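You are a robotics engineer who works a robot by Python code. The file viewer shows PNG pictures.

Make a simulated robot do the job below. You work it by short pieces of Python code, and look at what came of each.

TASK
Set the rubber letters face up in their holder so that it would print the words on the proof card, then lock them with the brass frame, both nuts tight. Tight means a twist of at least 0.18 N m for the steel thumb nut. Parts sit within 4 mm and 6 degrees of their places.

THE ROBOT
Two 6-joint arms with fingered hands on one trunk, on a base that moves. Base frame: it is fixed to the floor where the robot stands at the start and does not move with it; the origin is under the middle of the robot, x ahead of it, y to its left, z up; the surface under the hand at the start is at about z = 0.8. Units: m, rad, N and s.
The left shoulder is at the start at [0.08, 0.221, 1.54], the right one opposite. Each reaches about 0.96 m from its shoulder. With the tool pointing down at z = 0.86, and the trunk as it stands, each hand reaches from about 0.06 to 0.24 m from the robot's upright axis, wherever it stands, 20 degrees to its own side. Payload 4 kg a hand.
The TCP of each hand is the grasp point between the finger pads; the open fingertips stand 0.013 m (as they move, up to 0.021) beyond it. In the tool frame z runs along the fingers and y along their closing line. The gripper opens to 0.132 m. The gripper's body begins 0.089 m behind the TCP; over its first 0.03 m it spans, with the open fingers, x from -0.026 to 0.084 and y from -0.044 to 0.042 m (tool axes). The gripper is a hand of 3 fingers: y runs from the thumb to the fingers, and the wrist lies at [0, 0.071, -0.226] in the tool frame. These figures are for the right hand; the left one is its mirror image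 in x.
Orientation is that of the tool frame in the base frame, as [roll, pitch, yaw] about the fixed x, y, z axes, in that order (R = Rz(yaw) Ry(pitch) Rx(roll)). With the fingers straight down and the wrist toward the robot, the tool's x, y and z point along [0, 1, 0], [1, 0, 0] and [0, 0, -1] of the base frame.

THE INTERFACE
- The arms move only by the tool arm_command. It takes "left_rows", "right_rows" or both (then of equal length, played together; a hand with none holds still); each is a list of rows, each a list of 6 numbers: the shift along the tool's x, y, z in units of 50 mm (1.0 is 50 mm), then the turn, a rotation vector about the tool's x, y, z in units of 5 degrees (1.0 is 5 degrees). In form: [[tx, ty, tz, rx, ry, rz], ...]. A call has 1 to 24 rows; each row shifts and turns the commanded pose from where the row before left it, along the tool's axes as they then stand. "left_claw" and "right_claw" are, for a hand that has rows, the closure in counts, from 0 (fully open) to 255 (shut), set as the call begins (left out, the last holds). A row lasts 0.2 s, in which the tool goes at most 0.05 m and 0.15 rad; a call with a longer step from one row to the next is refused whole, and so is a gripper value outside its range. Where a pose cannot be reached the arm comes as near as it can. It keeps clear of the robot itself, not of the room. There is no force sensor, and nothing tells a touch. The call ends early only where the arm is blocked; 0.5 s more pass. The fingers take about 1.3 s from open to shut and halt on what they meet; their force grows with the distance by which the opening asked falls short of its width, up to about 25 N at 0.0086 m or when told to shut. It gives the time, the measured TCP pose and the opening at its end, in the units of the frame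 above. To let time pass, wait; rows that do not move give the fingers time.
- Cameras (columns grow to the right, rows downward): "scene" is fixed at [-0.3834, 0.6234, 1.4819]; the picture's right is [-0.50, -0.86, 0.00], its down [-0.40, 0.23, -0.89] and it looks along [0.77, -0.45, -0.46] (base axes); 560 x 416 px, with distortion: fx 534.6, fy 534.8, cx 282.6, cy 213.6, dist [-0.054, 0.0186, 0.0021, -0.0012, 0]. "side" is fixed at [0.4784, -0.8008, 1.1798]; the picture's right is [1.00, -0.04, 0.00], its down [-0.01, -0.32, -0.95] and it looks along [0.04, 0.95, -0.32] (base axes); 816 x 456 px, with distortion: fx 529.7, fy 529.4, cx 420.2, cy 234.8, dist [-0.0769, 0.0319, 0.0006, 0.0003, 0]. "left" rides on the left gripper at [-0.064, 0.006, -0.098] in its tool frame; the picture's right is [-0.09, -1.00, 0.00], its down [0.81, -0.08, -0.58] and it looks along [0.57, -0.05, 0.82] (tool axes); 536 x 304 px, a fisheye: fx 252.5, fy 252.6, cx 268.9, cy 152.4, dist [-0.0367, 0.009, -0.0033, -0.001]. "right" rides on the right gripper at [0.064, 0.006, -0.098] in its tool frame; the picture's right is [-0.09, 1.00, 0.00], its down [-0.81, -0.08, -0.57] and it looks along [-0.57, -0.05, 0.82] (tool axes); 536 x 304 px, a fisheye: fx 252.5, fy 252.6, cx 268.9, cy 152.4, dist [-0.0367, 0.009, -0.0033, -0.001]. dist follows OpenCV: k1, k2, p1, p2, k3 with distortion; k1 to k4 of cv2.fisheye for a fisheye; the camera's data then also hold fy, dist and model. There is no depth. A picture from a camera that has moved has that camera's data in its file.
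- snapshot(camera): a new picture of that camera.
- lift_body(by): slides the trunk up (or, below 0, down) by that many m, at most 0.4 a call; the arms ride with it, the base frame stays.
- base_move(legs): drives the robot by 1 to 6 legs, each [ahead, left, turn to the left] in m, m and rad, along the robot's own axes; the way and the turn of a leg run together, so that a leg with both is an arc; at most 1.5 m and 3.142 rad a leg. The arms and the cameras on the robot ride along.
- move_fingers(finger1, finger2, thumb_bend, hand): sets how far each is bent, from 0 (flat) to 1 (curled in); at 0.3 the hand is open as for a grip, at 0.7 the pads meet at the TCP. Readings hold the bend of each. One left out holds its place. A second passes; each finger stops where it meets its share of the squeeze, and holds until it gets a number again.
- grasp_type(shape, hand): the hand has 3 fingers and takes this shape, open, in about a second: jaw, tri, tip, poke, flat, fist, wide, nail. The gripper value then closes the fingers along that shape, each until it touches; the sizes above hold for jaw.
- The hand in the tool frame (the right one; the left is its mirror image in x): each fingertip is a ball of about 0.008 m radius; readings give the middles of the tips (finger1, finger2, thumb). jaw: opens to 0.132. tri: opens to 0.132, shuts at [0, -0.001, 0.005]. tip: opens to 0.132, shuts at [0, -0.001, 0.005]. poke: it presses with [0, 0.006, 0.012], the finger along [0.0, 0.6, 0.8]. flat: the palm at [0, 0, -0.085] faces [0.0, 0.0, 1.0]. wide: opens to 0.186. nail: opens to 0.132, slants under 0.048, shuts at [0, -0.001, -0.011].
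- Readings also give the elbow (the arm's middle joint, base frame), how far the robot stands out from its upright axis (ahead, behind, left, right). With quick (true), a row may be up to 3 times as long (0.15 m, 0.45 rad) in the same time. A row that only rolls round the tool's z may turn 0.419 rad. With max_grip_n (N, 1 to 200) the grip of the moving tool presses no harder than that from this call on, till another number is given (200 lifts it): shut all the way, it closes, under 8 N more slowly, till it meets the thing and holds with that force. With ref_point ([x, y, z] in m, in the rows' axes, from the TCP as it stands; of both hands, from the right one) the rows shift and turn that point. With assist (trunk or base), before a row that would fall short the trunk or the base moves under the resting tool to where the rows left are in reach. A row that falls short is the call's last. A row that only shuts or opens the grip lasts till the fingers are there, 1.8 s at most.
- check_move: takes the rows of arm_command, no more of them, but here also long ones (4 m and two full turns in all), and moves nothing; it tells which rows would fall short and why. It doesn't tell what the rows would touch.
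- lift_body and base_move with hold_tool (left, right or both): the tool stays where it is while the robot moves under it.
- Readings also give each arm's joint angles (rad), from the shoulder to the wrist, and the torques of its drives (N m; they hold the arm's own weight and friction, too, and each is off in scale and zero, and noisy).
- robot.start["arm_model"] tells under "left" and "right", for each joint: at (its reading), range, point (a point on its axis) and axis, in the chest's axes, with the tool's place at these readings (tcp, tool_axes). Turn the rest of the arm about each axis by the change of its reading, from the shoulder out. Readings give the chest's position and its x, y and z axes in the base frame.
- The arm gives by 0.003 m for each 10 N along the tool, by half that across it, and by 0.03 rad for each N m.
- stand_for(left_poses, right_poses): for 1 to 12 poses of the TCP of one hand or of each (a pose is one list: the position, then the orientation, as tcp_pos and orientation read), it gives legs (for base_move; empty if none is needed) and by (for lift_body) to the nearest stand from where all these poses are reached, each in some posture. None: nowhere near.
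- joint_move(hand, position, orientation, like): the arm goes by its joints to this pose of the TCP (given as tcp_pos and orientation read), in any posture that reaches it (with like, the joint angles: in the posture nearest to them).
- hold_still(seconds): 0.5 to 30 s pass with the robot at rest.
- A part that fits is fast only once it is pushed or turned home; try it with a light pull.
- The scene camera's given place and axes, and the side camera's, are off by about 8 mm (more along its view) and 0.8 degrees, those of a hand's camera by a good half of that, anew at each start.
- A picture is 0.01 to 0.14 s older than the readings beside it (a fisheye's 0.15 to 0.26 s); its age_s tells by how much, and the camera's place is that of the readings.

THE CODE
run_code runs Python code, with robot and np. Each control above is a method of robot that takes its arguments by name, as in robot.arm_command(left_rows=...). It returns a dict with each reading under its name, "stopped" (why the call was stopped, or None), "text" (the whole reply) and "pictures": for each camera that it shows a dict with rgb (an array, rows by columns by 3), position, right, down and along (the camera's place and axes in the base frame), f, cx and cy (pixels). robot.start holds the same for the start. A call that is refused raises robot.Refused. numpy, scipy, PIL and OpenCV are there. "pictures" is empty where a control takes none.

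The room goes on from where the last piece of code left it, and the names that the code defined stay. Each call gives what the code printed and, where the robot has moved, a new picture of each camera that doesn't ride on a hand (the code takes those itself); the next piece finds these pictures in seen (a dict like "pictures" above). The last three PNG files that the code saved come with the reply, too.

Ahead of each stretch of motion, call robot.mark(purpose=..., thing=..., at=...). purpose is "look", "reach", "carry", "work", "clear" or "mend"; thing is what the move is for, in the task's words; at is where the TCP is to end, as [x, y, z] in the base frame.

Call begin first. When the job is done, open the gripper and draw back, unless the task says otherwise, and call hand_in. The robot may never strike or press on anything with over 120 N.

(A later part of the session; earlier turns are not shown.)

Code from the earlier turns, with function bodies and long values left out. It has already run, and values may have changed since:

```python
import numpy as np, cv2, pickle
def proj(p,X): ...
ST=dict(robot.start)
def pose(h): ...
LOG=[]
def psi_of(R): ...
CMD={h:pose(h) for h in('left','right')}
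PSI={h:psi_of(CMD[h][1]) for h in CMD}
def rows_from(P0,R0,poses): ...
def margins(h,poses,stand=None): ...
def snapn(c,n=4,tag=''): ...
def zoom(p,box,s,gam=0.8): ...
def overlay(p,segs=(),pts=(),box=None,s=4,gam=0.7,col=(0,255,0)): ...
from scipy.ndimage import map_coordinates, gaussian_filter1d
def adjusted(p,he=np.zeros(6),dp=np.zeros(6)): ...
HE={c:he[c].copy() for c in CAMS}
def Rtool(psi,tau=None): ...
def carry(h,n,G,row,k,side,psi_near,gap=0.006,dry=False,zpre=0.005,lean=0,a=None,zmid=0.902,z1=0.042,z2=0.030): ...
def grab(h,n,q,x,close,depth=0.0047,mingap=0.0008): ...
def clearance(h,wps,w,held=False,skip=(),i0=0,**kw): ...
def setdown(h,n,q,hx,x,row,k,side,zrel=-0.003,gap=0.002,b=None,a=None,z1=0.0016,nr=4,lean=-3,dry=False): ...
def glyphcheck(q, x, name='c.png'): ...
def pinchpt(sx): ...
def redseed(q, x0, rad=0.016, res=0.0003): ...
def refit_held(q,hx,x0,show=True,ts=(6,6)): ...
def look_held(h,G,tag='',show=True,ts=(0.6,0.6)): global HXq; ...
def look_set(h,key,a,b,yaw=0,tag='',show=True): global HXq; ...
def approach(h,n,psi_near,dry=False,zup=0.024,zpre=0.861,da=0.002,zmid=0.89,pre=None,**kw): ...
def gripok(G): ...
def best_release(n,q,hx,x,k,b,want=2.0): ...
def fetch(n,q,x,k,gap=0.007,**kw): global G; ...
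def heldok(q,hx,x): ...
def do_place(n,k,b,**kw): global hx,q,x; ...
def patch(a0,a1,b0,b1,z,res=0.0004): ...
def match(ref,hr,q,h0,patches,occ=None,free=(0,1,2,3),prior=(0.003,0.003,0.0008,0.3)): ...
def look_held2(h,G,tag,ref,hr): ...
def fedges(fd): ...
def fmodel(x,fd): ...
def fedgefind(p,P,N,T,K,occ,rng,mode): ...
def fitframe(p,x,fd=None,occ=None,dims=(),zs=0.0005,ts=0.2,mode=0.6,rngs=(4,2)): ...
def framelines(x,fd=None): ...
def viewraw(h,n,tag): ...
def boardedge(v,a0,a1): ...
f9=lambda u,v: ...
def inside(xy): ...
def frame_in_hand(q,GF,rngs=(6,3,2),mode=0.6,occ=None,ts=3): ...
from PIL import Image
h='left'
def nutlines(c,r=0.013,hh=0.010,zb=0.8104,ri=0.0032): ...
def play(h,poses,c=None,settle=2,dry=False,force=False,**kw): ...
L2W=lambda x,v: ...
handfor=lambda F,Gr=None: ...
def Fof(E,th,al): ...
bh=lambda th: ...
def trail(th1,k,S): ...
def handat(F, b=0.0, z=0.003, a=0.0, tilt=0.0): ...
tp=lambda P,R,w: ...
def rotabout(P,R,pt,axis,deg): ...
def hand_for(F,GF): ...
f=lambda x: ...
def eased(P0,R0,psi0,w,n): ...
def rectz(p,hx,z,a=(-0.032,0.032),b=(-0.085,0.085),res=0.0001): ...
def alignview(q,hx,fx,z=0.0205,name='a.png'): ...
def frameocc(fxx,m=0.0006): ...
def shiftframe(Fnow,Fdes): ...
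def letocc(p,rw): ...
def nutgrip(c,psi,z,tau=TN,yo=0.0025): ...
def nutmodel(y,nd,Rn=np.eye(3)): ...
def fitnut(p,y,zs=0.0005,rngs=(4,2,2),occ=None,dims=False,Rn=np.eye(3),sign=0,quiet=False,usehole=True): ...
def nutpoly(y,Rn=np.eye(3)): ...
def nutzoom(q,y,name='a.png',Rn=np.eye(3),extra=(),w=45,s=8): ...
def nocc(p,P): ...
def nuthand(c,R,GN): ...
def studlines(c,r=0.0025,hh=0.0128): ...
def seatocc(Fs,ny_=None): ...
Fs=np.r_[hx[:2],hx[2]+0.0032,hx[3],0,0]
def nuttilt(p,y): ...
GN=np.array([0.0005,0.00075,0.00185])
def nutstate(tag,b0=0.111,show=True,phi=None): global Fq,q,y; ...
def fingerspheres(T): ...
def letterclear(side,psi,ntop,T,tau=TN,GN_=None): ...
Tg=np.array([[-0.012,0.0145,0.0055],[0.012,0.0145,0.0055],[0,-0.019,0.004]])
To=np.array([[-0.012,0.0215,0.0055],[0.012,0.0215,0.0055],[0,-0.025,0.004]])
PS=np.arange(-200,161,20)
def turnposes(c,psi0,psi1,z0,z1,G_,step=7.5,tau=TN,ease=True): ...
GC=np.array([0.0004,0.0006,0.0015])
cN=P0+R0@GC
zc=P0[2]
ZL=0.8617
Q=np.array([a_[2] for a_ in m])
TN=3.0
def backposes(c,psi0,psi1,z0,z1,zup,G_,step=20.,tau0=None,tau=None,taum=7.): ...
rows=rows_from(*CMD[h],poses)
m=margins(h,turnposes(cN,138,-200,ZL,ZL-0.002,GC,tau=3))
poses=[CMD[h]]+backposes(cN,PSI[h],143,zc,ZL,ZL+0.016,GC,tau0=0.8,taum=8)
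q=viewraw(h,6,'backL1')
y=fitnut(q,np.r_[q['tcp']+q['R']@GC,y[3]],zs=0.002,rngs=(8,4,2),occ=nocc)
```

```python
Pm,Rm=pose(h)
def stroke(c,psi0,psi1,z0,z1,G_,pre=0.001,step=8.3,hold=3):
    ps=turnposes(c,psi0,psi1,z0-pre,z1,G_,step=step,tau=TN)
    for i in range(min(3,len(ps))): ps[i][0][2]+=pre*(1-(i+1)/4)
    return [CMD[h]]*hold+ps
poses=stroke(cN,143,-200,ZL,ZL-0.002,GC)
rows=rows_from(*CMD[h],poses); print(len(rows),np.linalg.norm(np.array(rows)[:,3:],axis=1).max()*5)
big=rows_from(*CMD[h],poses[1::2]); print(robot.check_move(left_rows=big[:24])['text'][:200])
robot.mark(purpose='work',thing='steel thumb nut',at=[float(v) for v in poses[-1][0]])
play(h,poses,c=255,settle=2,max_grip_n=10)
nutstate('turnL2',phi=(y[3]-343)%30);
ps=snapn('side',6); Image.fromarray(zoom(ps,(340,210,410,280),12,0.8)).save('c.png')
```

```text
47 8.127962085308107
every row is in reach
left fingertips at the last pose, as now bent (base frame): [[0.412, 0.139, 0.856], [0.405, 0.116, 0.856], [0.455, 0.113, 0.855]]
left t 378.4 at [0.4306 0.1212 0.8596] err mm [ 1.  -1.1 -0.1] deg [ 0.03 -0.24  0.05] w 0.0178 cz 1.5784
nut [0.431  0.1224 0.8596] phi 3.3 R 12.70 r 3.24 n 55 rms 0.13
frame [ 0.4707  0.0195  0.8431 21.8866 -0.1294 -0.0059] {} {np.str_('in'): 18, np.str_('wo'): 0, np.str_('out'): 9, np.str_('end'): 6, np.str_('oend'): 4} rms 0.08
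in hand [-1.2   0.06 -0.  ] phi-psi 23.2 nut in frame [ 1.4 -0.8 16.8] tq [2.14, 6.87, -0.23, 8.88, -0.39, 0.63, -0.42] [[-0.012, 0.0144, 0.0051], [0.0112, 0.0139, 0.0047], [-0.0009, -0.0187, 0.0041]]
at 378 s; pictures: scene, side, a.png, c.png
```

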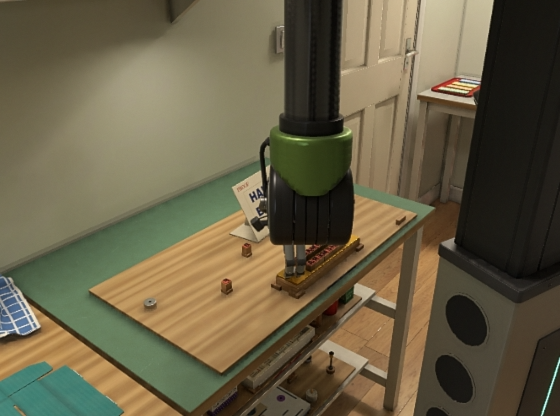

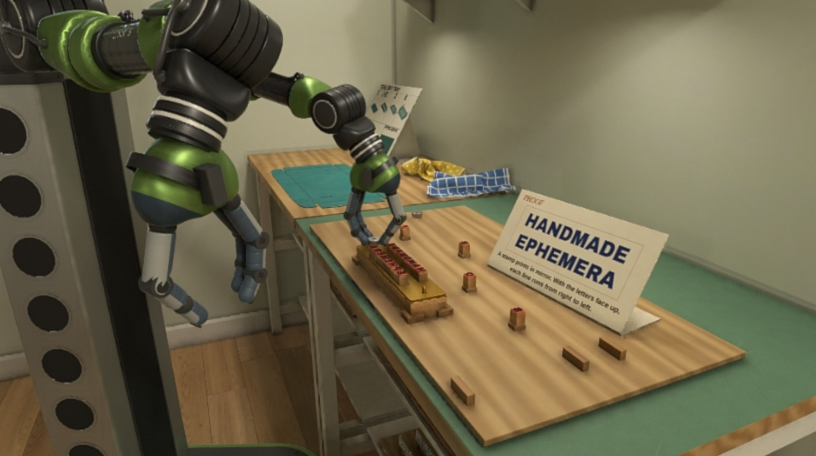

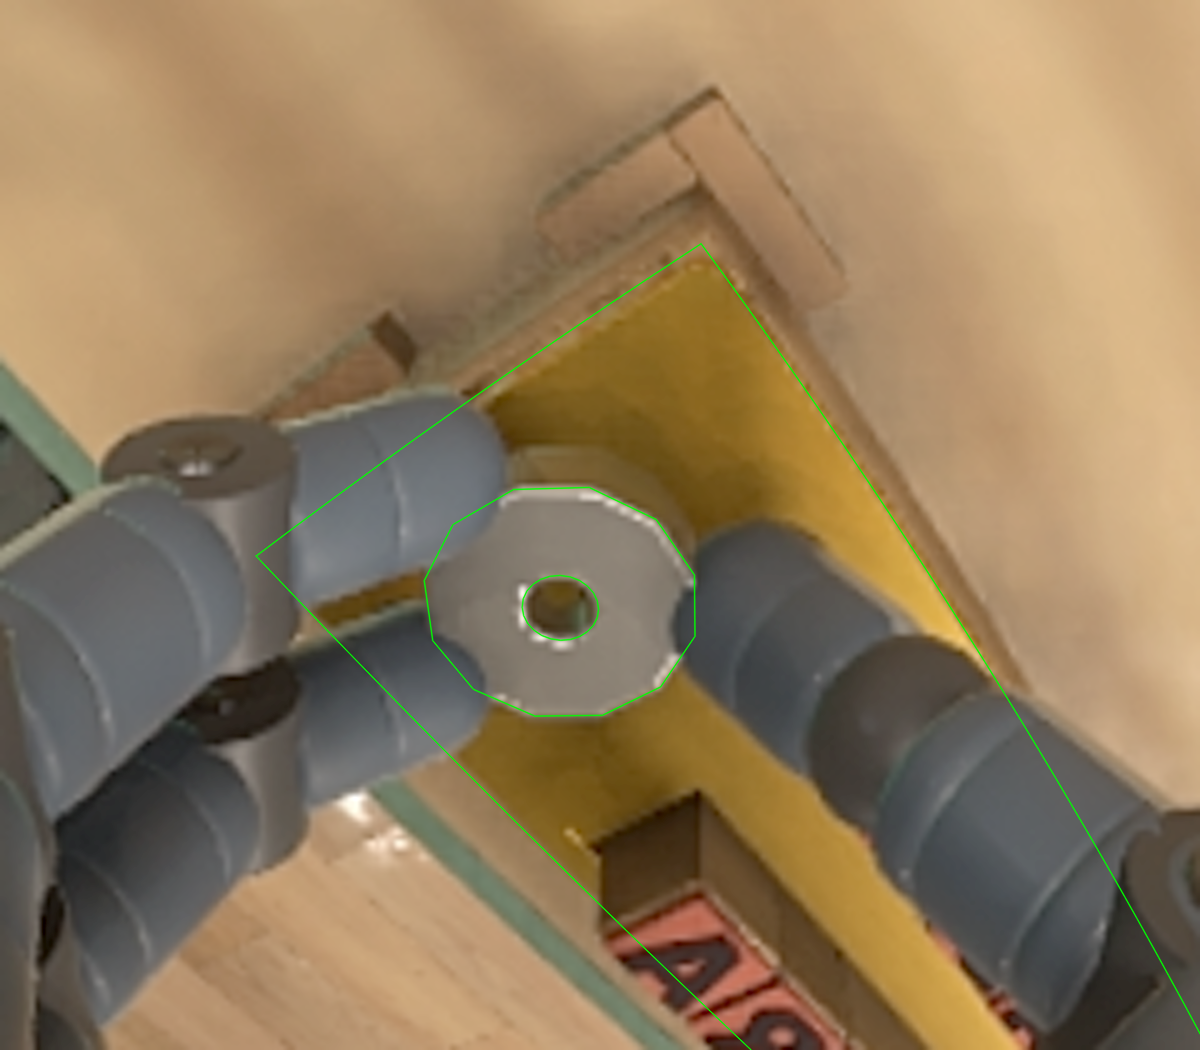

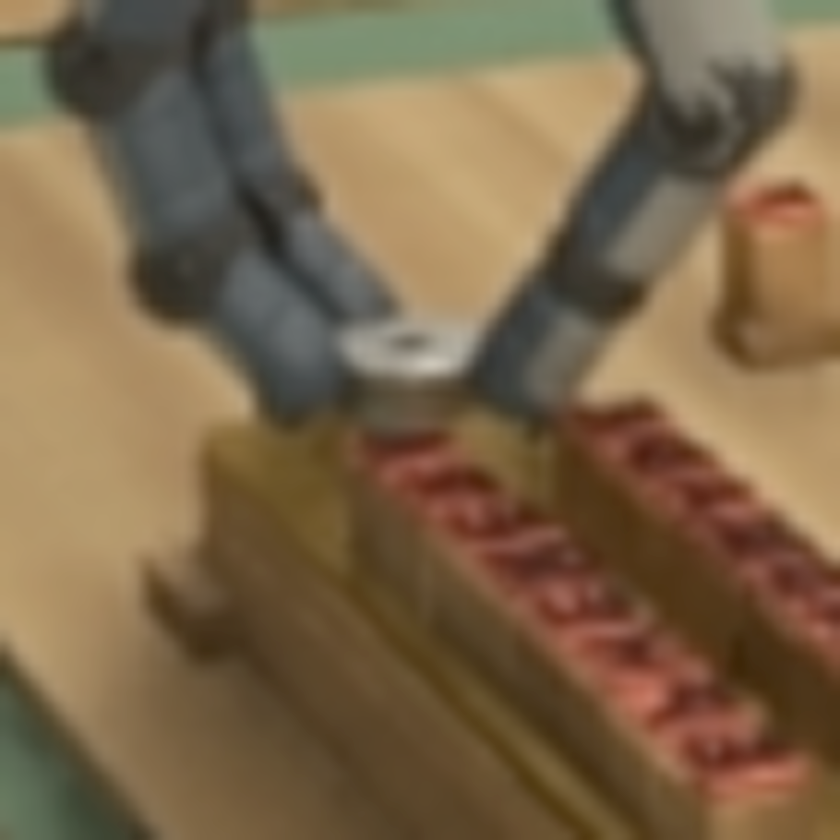

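```python
sides=[k for k in range(len(LOG)) if LOG[k]['cam']=='side']; print(sides)
pa=adjusted(LOG[sides[-1]],HE['side'])
for z_ in(0,0.0128,0.016,0.0183,0.021): print(z_,proj(pa,L2W(Fs,[0,0.111,z_])).round(2))
ks=[146,171]+sides[-3:]
Image.fromarray(np.hstack([zoom(LOG[k],(360,228,390,256),11,0.8) for k in ks if LOG[k]['cam']=='side'])).save('a.png')
idx={LOG[k].get('tag'):k for k in range(len(LOG))}
Image.fromarray(np.hstack([zoom(LOG[idx[t]],(249,129,275,155),13,0.55) for t in('atSL','onSL3','turnL1','backL1','turnL2')])).save('b.png')
ps=snapn('scene',8); Image.fromarray(zoom(ps,(260,240,330,300),12,0.8)).save('c.png')
```

```text
[2, 9, 14, 17, 21, 22, 27, 29, 32, 34, 40, 52, 69, 71, 92, 144, 146, 150, 155, 158, 161, 170, 193, 205, 207, 210, 218, 225]
0 [374.19 246.07]
0.0128 [374.   239.52]
0.016 [373.95 237.87]
0.0183 [373.92 236.69]
0.021 [373.88 235.29]
at 378 s; pictures: a.png, b.png, c.png
```

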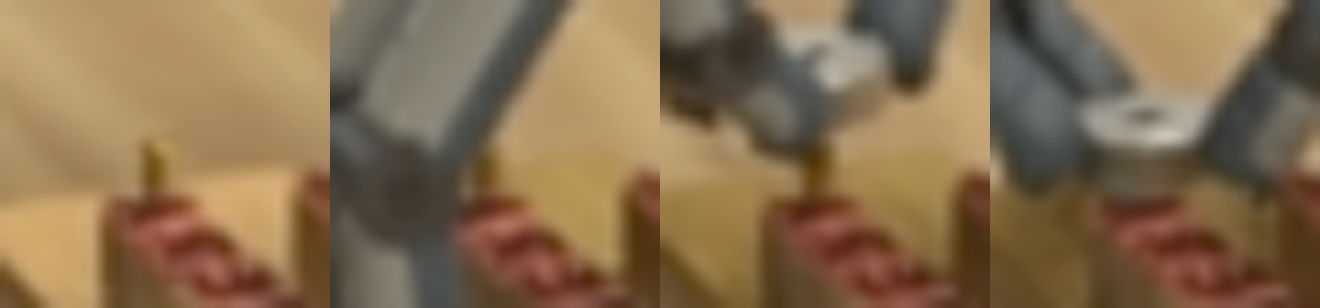

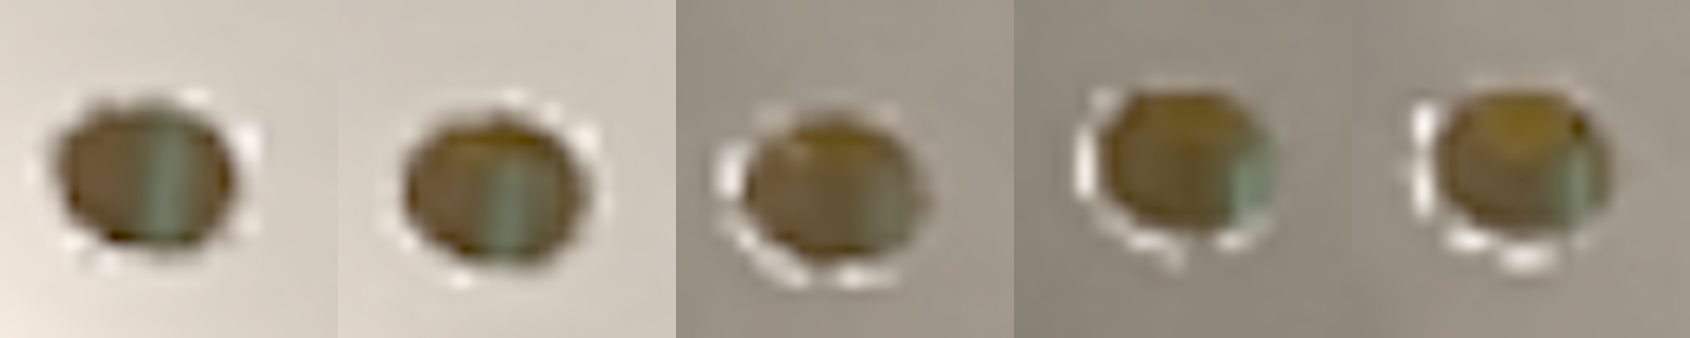

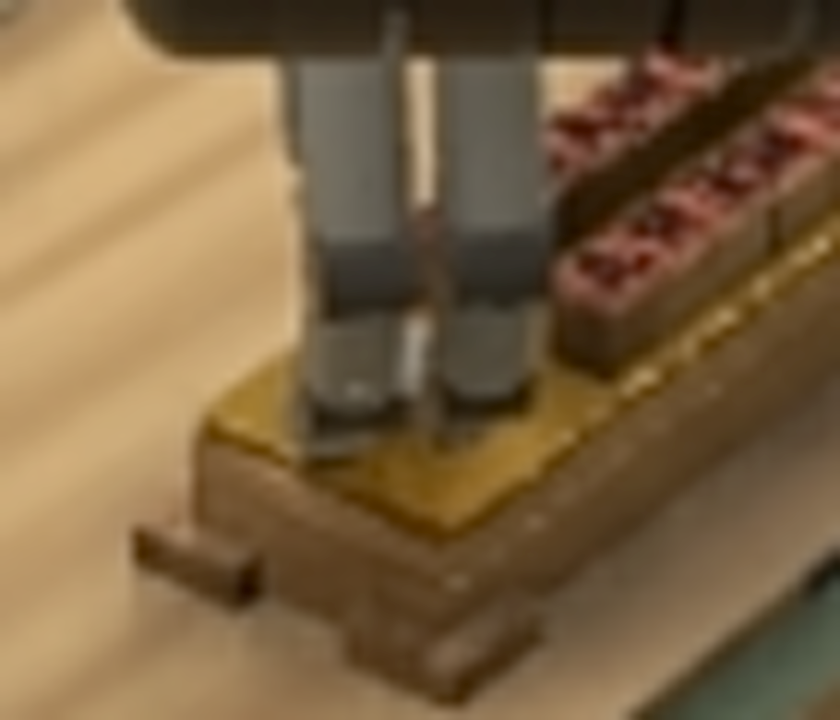

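```python
def sideheight(n=8,guess=0.016,side=1):
    p=snapn('side',n); pa=adjusted(p,HE['side']); uv=proj(pa,L2W(Fs,[0,0.111*side,guess]))+[0,0.4]
    g=p['avg'][...,2]; u0,v0=int(round(uv[0])),int(round(uv[1]))
    vs=np.arange(v0-6,v0+7,0.05); prof=lambda us:np.mean([map_coordinates(g,[vs,np.full_like(vs,u)],order=3) for u in us],0)
    f=prof([uv[0]-4,uv[0]-3,uv[0]+3,uv[0]+4]); w=np.clip(f-(f.max()*0.5+np.percentile(f,25)*0.5),0,None); vc=(w*vs).sum()/w.sum()
    return p,vc
def sidev(p,side=1,guess=0.016):
    pa=adjusted(p,HE['side']); uv=proj(pa,L2W(Fs,[0,0.111*side,guess]))+[0,0.4]; g=p['avg'][...,2]; v0=uv[1]
    vs=np.arange(v0-5,v0+6,0.05); f=np.mean([map_coordinates(g,[vs,np.full_like(vs,u)],order=3) for u in uv[0]+np.array([-3,-2,-1,0,1,2,3])],0)
    d=np.gradient(f); lo=vs[vs>v0][np.argmin(d[vs>v0])]; hi=vs[vs<v0+1][np.argmax(d[vs<v0+1])]; return round(hi,2),round(lo,2)
print(sidev(LOG[225]))
def cycle(c,psi0,psi1,zg,feed,force=10,side=1,tag='',taum=8,guess=0.015):
    global q,y
    poses=[CMD[h]]+backposes(c,PSI[h],psi0,CMD[h][0][2],zg,max(zg,0.8605)+0.016,GC,taum=taum)
    robot.mark(purpose='reach',thing='steel thumb nut',at=[float(v) for v in poses[-1][0]])
    play(h,poses,c=194,settle=1,quick=True)
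    q=viewraw(h,4,'back'+tag)
    y=fitnut(q,np.r_[q['tcp']+q['R']@GC,y[3]],zs=0.002,rngs=(8,4,2),occ=nocc); g=(y[:3]-q['tcp'])@q['R']; uv=proj(q,y[:3]); print('open',(g*1000).round(2),uv.round(2))
    if np.linalg.norm(uv-[261.5,140.5])>7: raise Exception('nut off centre')
    poses=stroke(c,psi0,psi1,zg,zg-feed,GC,pre=0.0003)
    robot.mark(purpose='work',thing='steel thumb nut',at=[float(v) for v in poses[-1][0]])
    play(h,poses,c=255,settle=2,max_grip_n=force)
    q=viewraw(h,4,'turn'+tag)
    y=fitnut(q,np.r_[q['tcp']+q['R']@GC,y[3]],zs=0.002,rngs=(8,4,2),occ=nocc); g=(y[:3]-q['tcp'])@q['R']; print('end',(g*1000).round(2),proj(q,y[:3]).round(2),'phi-psi %.1f'%((y[3]-psi_of(q['R']))%30),ST['left_joint torques'])
    Image.fromarray(overlay(q,box=(150,20,390,230),s=5)).save('a.png')
    ps=snapn('side',8); print('side',sidev(ps,side,guess)); 
    uv=proj(adjusted(ps,HE['side']),L2W(Fs,[0,0.111*side,0.012])).astype(int); Image.fromarray(zoom(ps,(uv[0]-35,uv[1]-30,uv[0]+35,uv[1]+30),12,0.8)).save('c.png')
print(proj(LOG[idx['backL1']]['view'],np.array([0.4322,0.1221,0.8619])))
cycle(cN,143,-200,0.8607,0.0016,tag='L3')
```

```text
(np.float64(239.02), np.float64(240.67))
[261.69083036 141.20846693]
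left t 384.3 at [0.4299 0.1193 0.8617] err mm [ 0.2 -2.8  1. ] deg [-0.07  0.29 -0.2 ] w 0.0315 cz 1.5766
nut [0.4308 0.1205 0.8596] phi 1.7 R 12.70 r 3.17 n 84 rms 0.16
open [-1.53 -0.11  2.06] [262.05 138.22]
left t 395.5 at [0.4312 0.1199 0.8611] err mm [ 1.6 -2.4  2. ] deg [-0.04 -0.28  0.16] w 0.0172 cz 1.5765
nut [0.4318 0.1207 0.8602] phi 14.8 R 12.70 r 3.26 n 57 rms 0.16
end [-0.99 -0.32  0.86] [262.38 140.6 ] phi-psi 4.6 [1.21, 7.45, 0.19, 10.02, -0.26, 0.81, -0.41]
side (np.float64(236.49), np.float64(241.54))
at 396 s; pictures: scene, side, a.png, c.png
```

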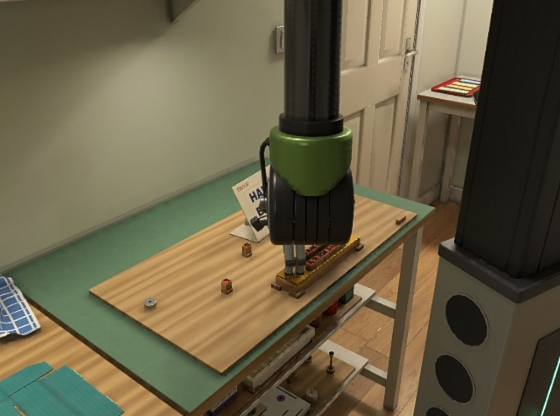

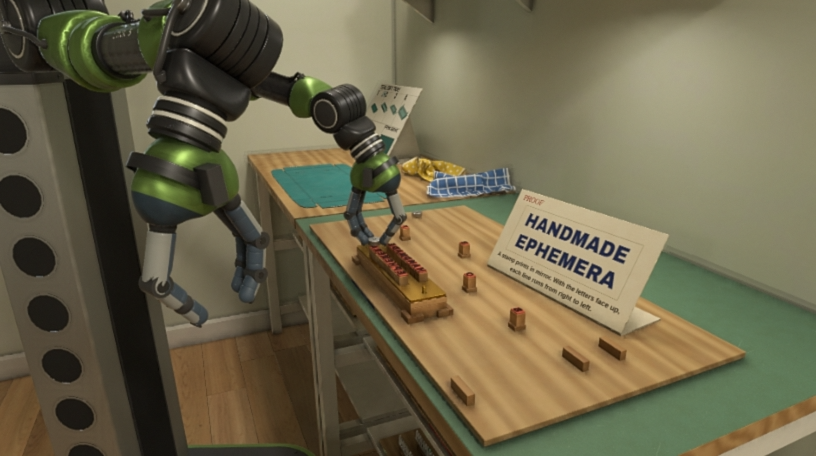

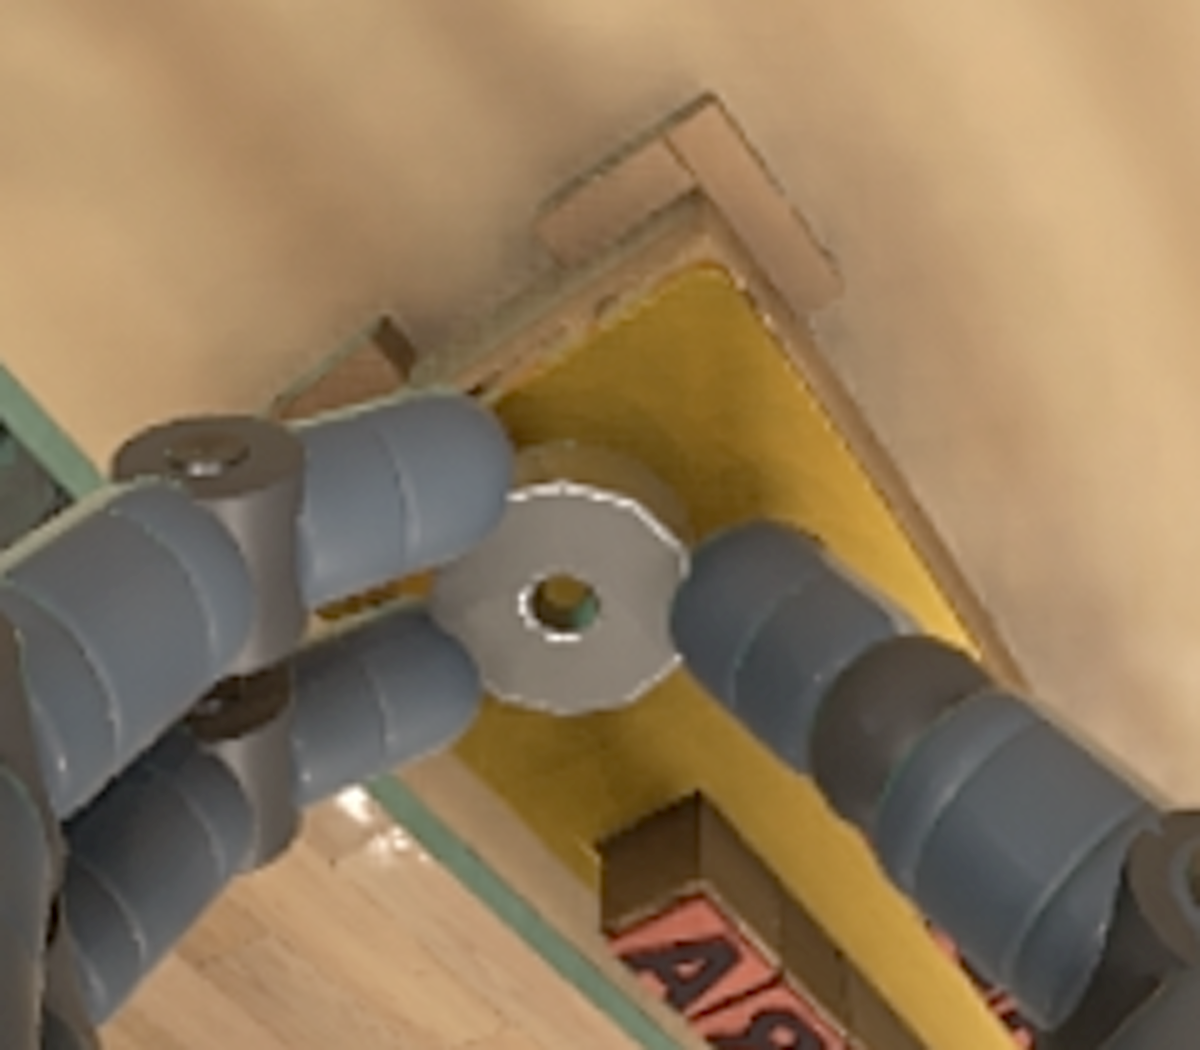

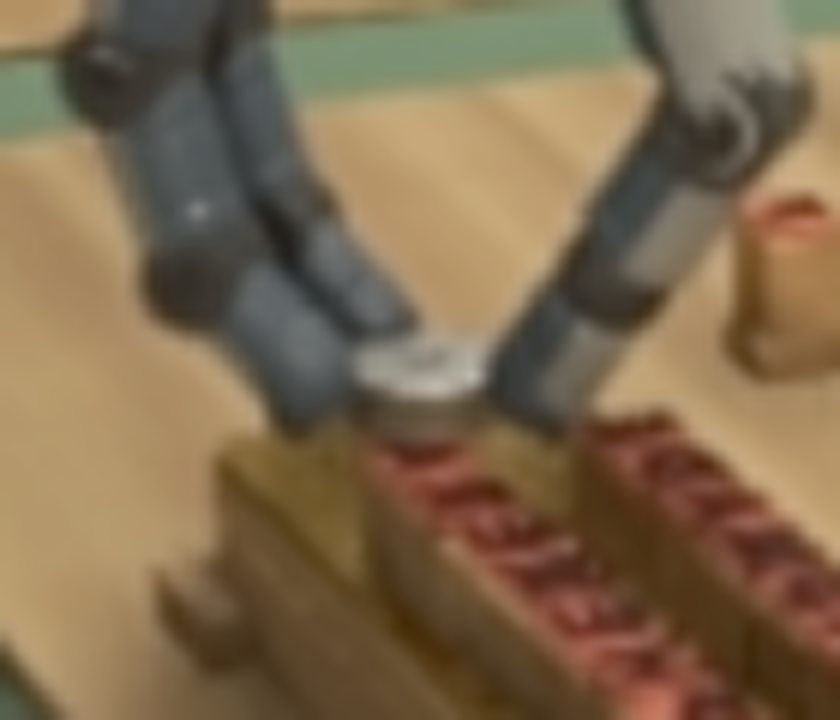

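```python
cycle(cN,143,-200,0.8590,0.0015,tag='L4',guess=0.0135)
idx={LOG[k].get('tag'):k for k in range(len(LOG))}
Image.fromarray(np.hstack([zoom(LOG[idx[t]],(249,127,275,153),13,0.55) for t in('turnL2','turnL3','turnL4')])).save('b.png')
```

```text
left t 401.4 at [0.4314 0.1199 0.8613] err mm [ 1.7 -2.2  2.3] deg [-0.07  0.29 -0.48] w 0.0313 cz 1.5765
nut [0.4324 0.1208 0.8593] phi 17.7 R 12.70 r 3.21 n 84 rms 0.21
open [-1.36 -0.33  1.98] [262.51 138.64]
left t 413.0 at [0.4308 0.1205 0.8597] err mm [ 1.2 -1.8  2.2] deg [-0.14 -0.06 -0.41] w 0.017 cz 1.5776
nut [0.4321 0.1214 0.8581] phi 18.2 R 12.70 r 3.13 n 55 rms 0.16
end [-1.34 -1.    1.54] [263.92 139.3 ] phi-psi 8.6 [1.86, 7.18, -0.21, 8.98, -0.35, 0.7, -0.4]
side (np.float64(239.71), np.float64(241.61))
at 413 s; pictures: scene, side, a.png, c.png, b.png
```

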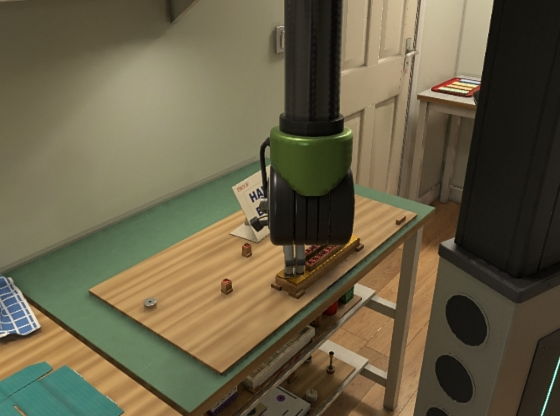

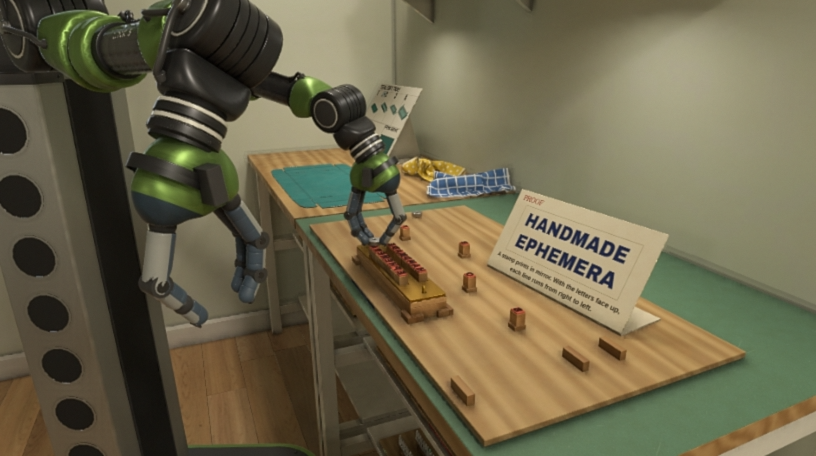

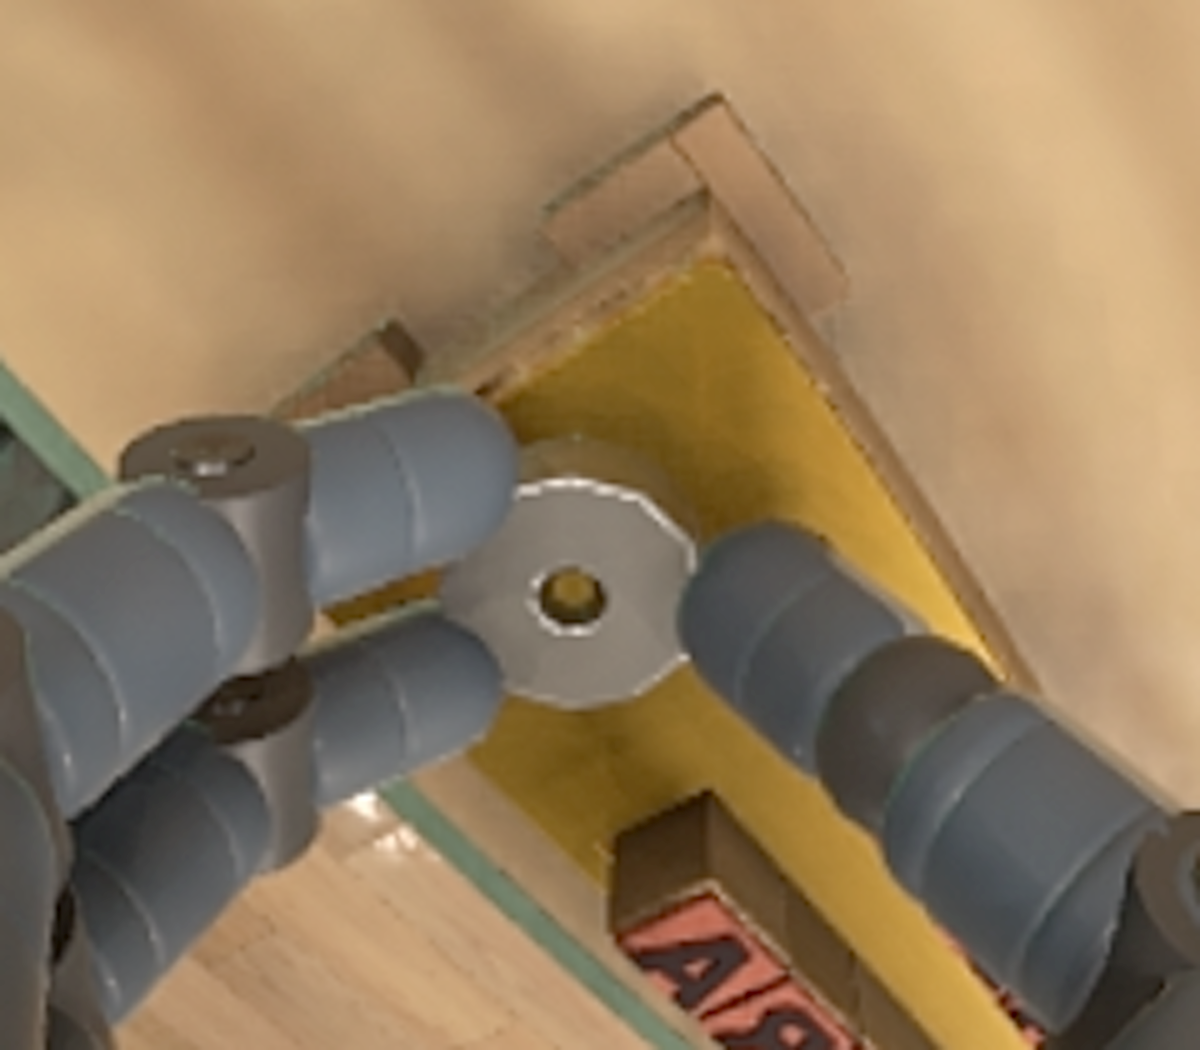

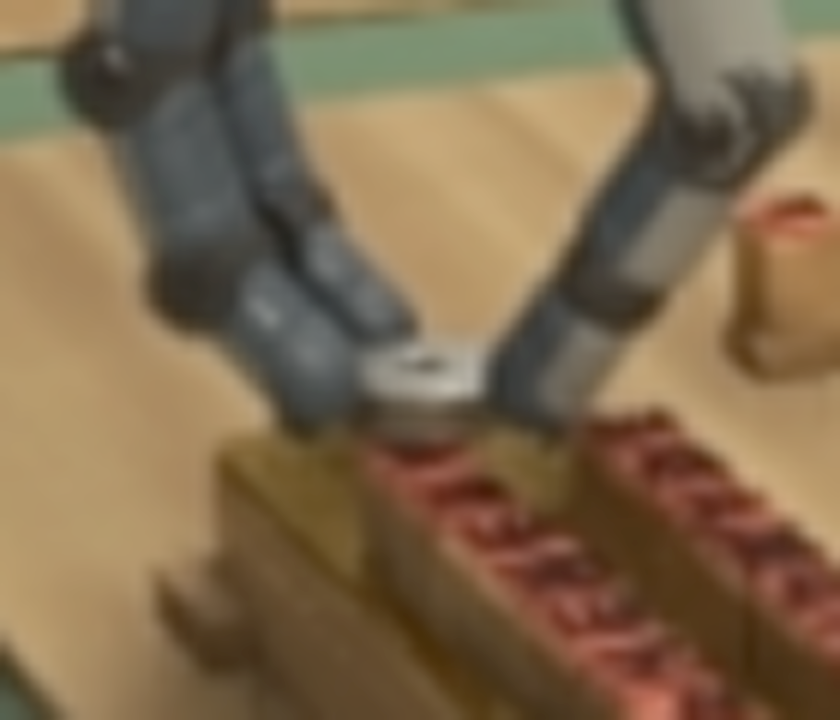

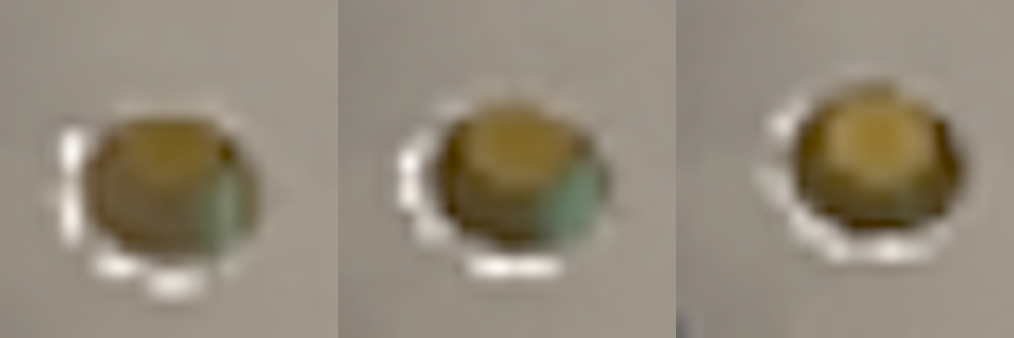

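```python
import inspect
print(ST['text'] if 'text' in ST else ST.keys())
print(CMD['left'],PSI,cN,GC,GN,y,Tg,To)
q=viewraw('left',4,'resume')
Image.fromarray(overlay(q,box=(150,20,390,230),s=5)).save('a.png')
ps=snapn('side',8); Image.fromarray(ps['rgb']).save('b.png')
uv=proj(adjusted(ps,HE['side']),L2W(Fs,[0,0.111,0.012])).astype(int); Image.fromarray(zoom(ps,(uv[0]-35,uv[1]-30,uv[0]+35,uv[1]+30),12,0.8)).save('c.png')
```

```text
time_s: 413.0
left_tcp_pos: [0.4308, 0.1205, 0.8597]
left_orientation: [3.091, -0.002, -1.927]
left_grip_width: 0.017
left_shape: jaw
left_bend: [0.67, 0.68, 0.63]
left_fingertips: [[-0.0125, 0.012, 0.005], [0.0117, 0.0131, 0.0047], [0.0001, -0.0203, 0.0042]]
left_joint angles: [-0.524, -0.232, 0.0, 1.576, -0.15, -0.707, -2.896]
left_joint torques: [1.86, 7.18, -0.21, 8.98, -0.35, 0.7, -0.4]
left_elbow: [0.0912, 0.3043, 1.2033]
right_tcp_pos: [0.3076, -0.3427, 0.9606]
right_orientation: [3.002, -0.002, 2.515]
right_grip_width: 0.0431
right_shape: fingers
right_bend: [0.55, 0.61, 0.6]
right_fingertips: [[0.0116, 0.0331, 0.0045], [-0.0114, 0.0234, 0.0052], [-0.0007, -0.0237, 0.0034]]
right_joint angles: [0.667, -0.372, 0.0, 1.997, -0.557, -1.599, -1.628]
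right_joint torques: [-0.35, 0.28, -2.02, 7.46, -0.59, -0.37, -0.01]
right_elbow: [0.0564, -0.1036, 1.2144]
left joints allow a turn about the tool's z of: [0.0, -2.618]
trunk travel left (down, up): [-0.829, 0.011]
robot x, y, heading: [0.0557, 0.0599, 0.006]
stands out: [0.44, 0.29, 0.318, 0.465]
chest position: [0.0577, 0.0566, 1.5776]
chest axes: [[1.0, 0.0045, -0.0007], [-0.0045, 1.0, 0.0002], [0.0007, -0.0002, 1.0]]
(array([0.4296486 , 0.12230335, 0.8575    ]), array([[-0.34202014, -0.9384048 , -0.04917971],
       [-0.93969262,  0.34155142,  0.01789995],
       [ 0.        ,  0.05233596, -0.99862953]])) {'left': np.float64(-200.0), 'right': np.float64(54.041589695888945)} [0.42887498 0.12215925 0.85765985] [0.0004 0.0006 0.0015] [0.0005  0.00075 0.00185] [ 0.43212622  0.12143724  0.85811176 18.16569483] [[-0.012   0.0145  0.0055]
 [ 0.012   0.0145  0.0055]
 [ 0.     -0.019   0.004 ]] [[-0.012   0.0215  0.0055]
 [ 0.012   0.0215  0.0055]
 [ 0.     -0.025   0.004 ]]
at 413 s; pictures: a.png, b.png, c.png
```

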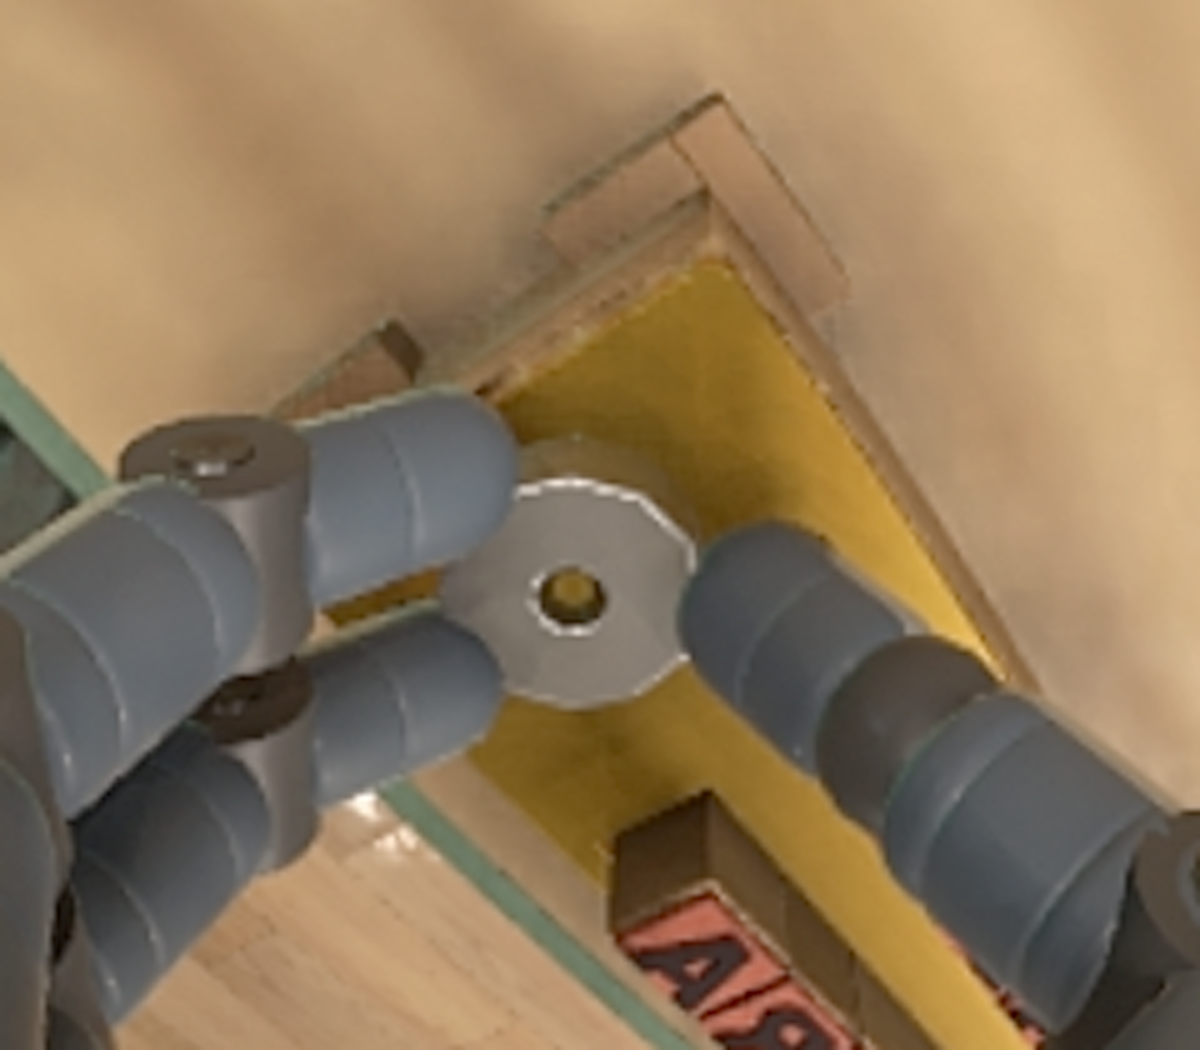

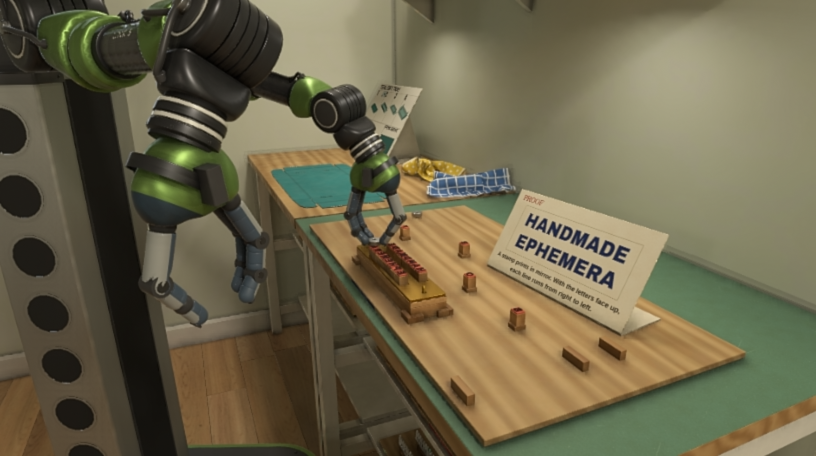

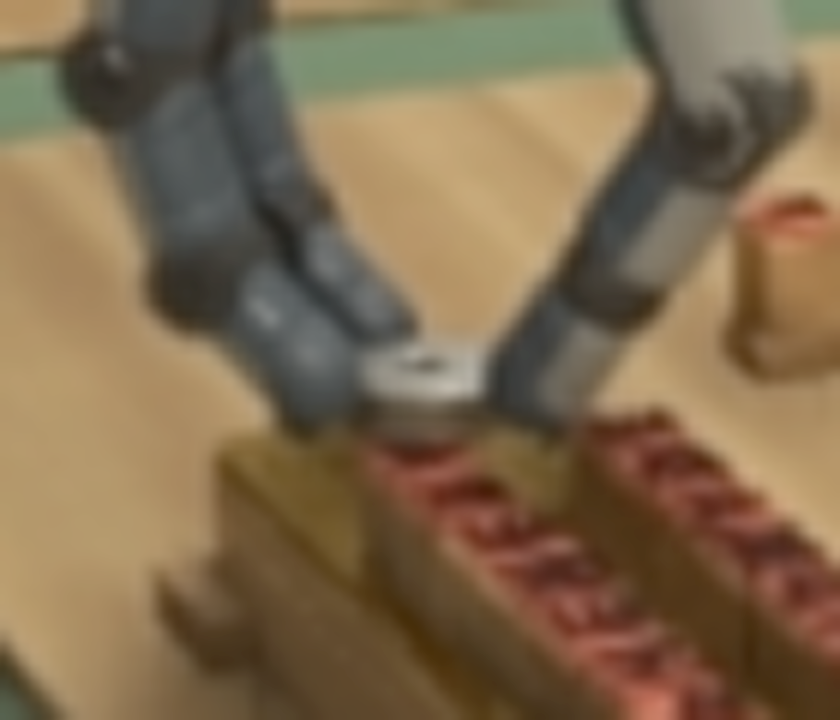

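```python
tags=['turnL1','backL1','turnL2','backL3','turnL3','backL4','turnL4','resume']
ims=[]
for t in tags:
    p=[k for k in LOG if k['tag']==t][-1]; q=p['view']
    yy=fitnut(q,np.r_[q['tcp']+q['R']@GC,5],zs=0.002,rngs=(8,4,2),occ=nocc,quiet=True)
    uv=proj(q,yy[:3]); print(t,uv.round(2),yy.round(4),'psi %.1f'%psi_of(q['R']), q['cmd'])
    im=p['avg']; u0,v0=uv
    us=np.arange(-12,12,1/16); U,V=np.meshgrid(u0+us,v0+us)
    z=np.stack([map_coordinates(im[...,c],[V,U],order=3) for c in range(3)],-1)
    ims.append(np.clip(255*(np.clip(z,0,255)/255)**0.7,0,255).astype(np.uint8))
Image.fromarray(np.vstack([np.hstack(ims[:4]),np.hstack(ims[4:])])).save('a.png')
```

```text
turnL1 [260.51 143.55] [0.4313 0.1217 0.861  0.7007] psi 160.0 (array([0.42959523, 0.12232277, 0.85915132]), np.float64(-199.99999999999991))
backL1 [261.58 141.19] [0.4321 0.1221 0.8618 1.9536] psi 143.2 (array([0.42965693, 0.12207086, 0.8617    ]), np.float64(143.0))
turnL2 [261.53 141.2 ] [0.431  0.1226 0.86   0.6432] psi 160.1 (array([0.4296486 , 0.12230335, 0.8597    ]), np.float64(-200.0))
backL3 [261.97 138.21] [0.4308 0.1205 0.8596 2.0232] psi 142.8 (array([0.42965693, 0.12207086, 0.8607    ]), np.float64(143.0))
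turnL3 [262.34 140.59] [ 0.4318  0.1208  0.8603 14.7426] psi 160.2 (array([0.4296486 , 0.12230335, 0.8591    ]), np.float64(-200.0))
backL4 [262.52 138.64] [ 0.4323  0.1207  0.8591 17.3725] psi 142.5 (array([0.42965693, 0.12207086, 0.859     ]), np.float64(143.0))
turnL4 [263.93 139.28] [ 0.4321  0.1213  0.8579 16.7034] psi 159.6 (array([0.4296486 , 0.12230335, 0.8575    ]), np.float64(-200.0))
resume [263.92 139.28] [ 0.4321  0.1213  0.8578 15.9307] psi 159.6 (array([0.4296486 , 0.12230335, 0.8575    ]), np.float64(-200.0))
at 413 s; pictures: a.png
```

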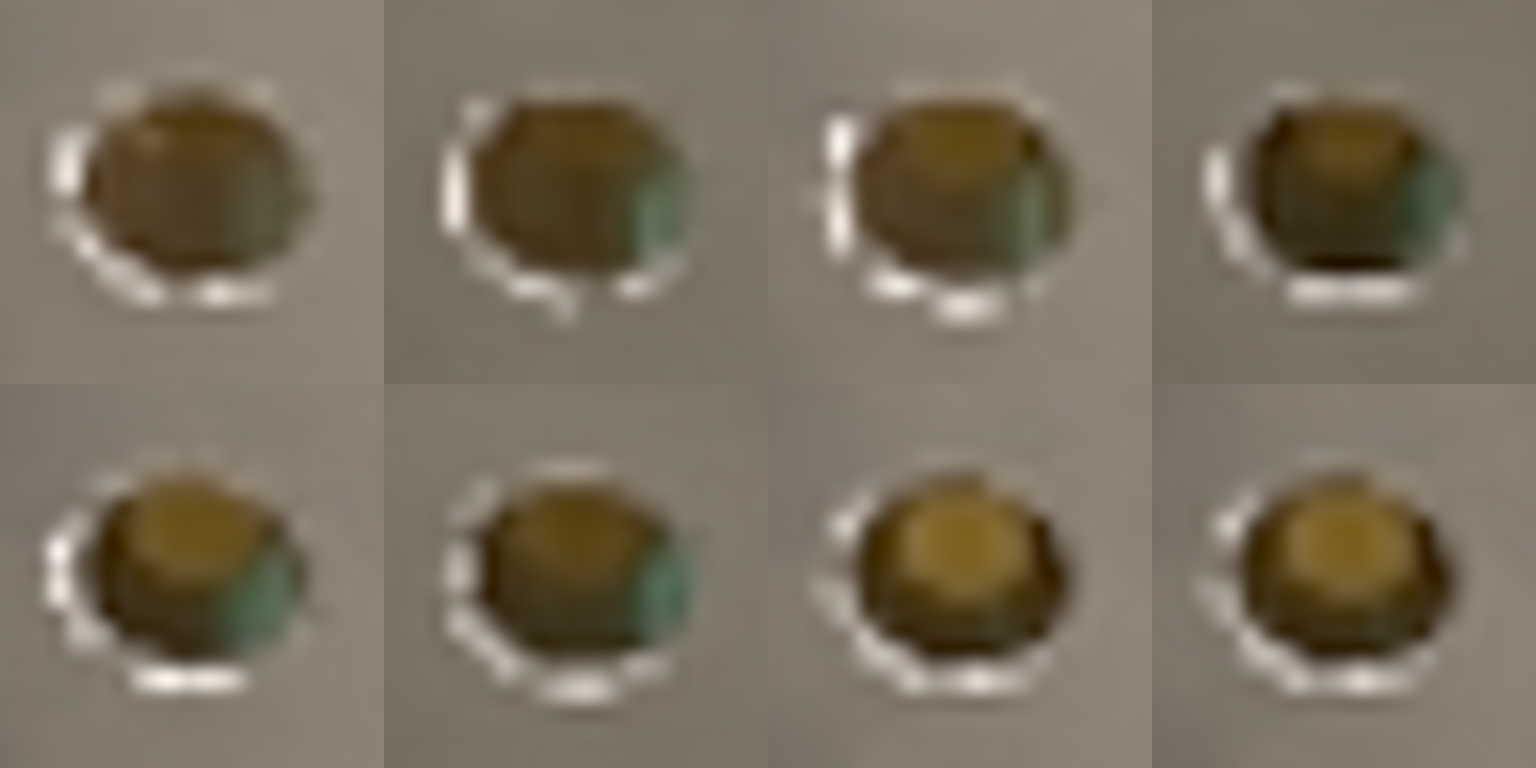

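```python
Tn=np.array(ST['left_fingertips'])
for zt in (0.8590,0.8582,0.8574):
  for tau in (0,3,6):
    nt=zt-Fs[2]-0.0015
    print(zt,tau,' '.join('%5.1f'%(letterclear(1,ps_,nt,Tn,tau,GC)*1000) for ps_ in range(143,-201,-14)))
print('          ',' '.join('%5d'%p for p in range(143,-201,-14)))
for tau in (0,3,6):
    R=Rtool(0,tau); print(tau,((Tn-GC)@R.T)[:,2]*1000-1.5)
```

```text
0.859 0   4.8   2.6   3.1   2.2   3.3   6.2  11.0  17.8  19.7  15.4   9.1   4.7   1.8   2.0   1.5   2.3   1.7   2.1   2.1   4.8   9.3  15.6  20.7  20.1  13.1
0.859 3   3.2   0.8   1.7   0.6   1.6   4.7   9.9  17.3  19.7  15.6   9.9   5.7   3.1   3.4   2.8   3.7   3.1   3.6   3.5   6.0  10.2  16.0  20.7  19.7  12.1
0.859 6   1.7  -0.9   0.1  -1.2  -0.1   3.3   9.0  16.7  19.7  16.0  10.8   6.9   4.5   4.9   4.2   5.1   4.6   5.2   4.9   7.3  11.2  16.4  20.7  19.3  11.3
0.8582 0   4.3   2.0   2.7   1.7   2.7   5.7  10.6  17.6  19.7  15.2   8.8   4.3   1.3   1.5   0.9   1.8   1.1   1.6   1.5   4.4   9.0  15.3  20.7  19.9  12.7
0.8582 3   2.7   0.2   1.1  -0.1   1.0   4.2   9.6  17.1  19.7  15.5   9.6   5.3   2.6   2.8   2.2   3.1   2.5   3.1   2.9   5.5   9.8  15.8  20.7  19.6  11.8
0.8582 6   1.2  -1.5  -0.4  -1.9  -0.7   2.7   8.7  16.5  19.7  15.8  10.4   6.4   3.9   4.3   3.6   4.6   4.0   4.6   4.3   6.7  10.7  16.2  20.7  19.1  11.0
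0.8574 0   3.7   1.3   2.1   1.0   2.1   5.2  10.3  17.4  19.7  15.0   8.6   3.9   0.9   1.0   0.5   1.4   0.6   1.1   1.0   4.0   8.7  15.1  20.7  19.8  12.4
0.8574 3   2.2  -0.4   0.5  -0.7   0.4   3.7   9.3  16.8  19.7  15.3   9.3   4.9   2.1   2.3   1.7   2.7   2.0   2.5   2.4   5.1   9.5  15.5  20.7  19.4  11.5
0.8574 6   0.8  -2.1  -0.9  -2.5  -1.2   2.1   8.4  16.3  19.7  15.6  10.1   5.9   3.4   3.8   3.0   4.1   3.4   4.0   3.8   6.3  10.3  16.0  20.7  19.0  10.8
             143   129   115   101    87    73    59    45    31    17     3   -11   -25   -39   -53   -67   -81   -95  -109  -123  -137  -151  -165  -179  -193
0 [-5.  -4.7 -4.2]
3 [-4.39857347 -4.04141506 -5.29012123]
6 [-3.78920215 -3.37586427 -6.369854  ]
at 413 s; pictures: none, as the robot has not moved
```

```python
TN=1.5
def borezoom(tags,name='b.png'):
    ims=[]
    for t in tags:
        p=[k for k in LOG if k['tag']==t][-1]; q=p['view']
        yy=fitnut(q,np.r_[q['tcp']+q['R']@GC,5],zs=0.002,rngs=(8,4,2),occ=nocc,quiet=True)
        uv=proj(q,yy[:3]); im=p['avg']; u0,v0=uv
        us=np.arange(-12,12,1/16); U,V=np.meshgrid(u0+us,v0+us)
        z=np.stack([map_coordinates(im[...,c],[V,U],order=3) for c in range(3)],-1)
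        ims.append(np.clip(255*(np.clip(z,0,255)/255)**0.7,0,255).astype(np.uint8))
    Image.fromarray(np.hstack(ims)).save(name)
cycle(cN,143,-200,0.8576,0.0006,tag='L5',guess=0.013)
print(ST['left_fingertips'])
borezoom(['turnL4','backL5','turnL5'])
```

```text
left t 418.9 at [0.432  0.1221 0.8603] err mm [2.4 0.  2.7] deg [-0.2   0.11 -0.48] w 0.0319 cz 1.5776
nut [0.4327 0.1238 0.8578] phi 14.1 R 12.70 r 3.20 n 83 rms 0.14
open [-1.77  0.46  2.53] [260.89 137.14]
left rows 49 least margin 0.025 joint 5 row 24 jump 0.23 end [-0.52 -0.24  0.    1.56 -0.16 -0.66 -2.89] step mm 0.1 deg 8.1
left t 430.3 at [0.4307 0.1214 0.8607] err mm [ 1.1 -0.9  3.7] deg [ 0.26  0.05 -0.52] w 0.0164 cz 1.5767
nut [0.4307 0.1222 0.857 ] phi 0.1 R 12.70 r 3.29 n 55 rms 0.14
end [-0.78  0.16  3.68] [261.44 137.69] phi-psi 20.7 [0.84, 3.73, -0.19, 7.01, -0.41, -0.17, -0.49]
side (np.float64(237.46), np.float64(242.46))
[[-0.0122, 0.0137, 0.0047], [0.0121, 0.0147, 0.0047], [0.0, -0.0178, 0.004]]
at 430 s; pictures: scene, side, a.png, c.png, b.png
```

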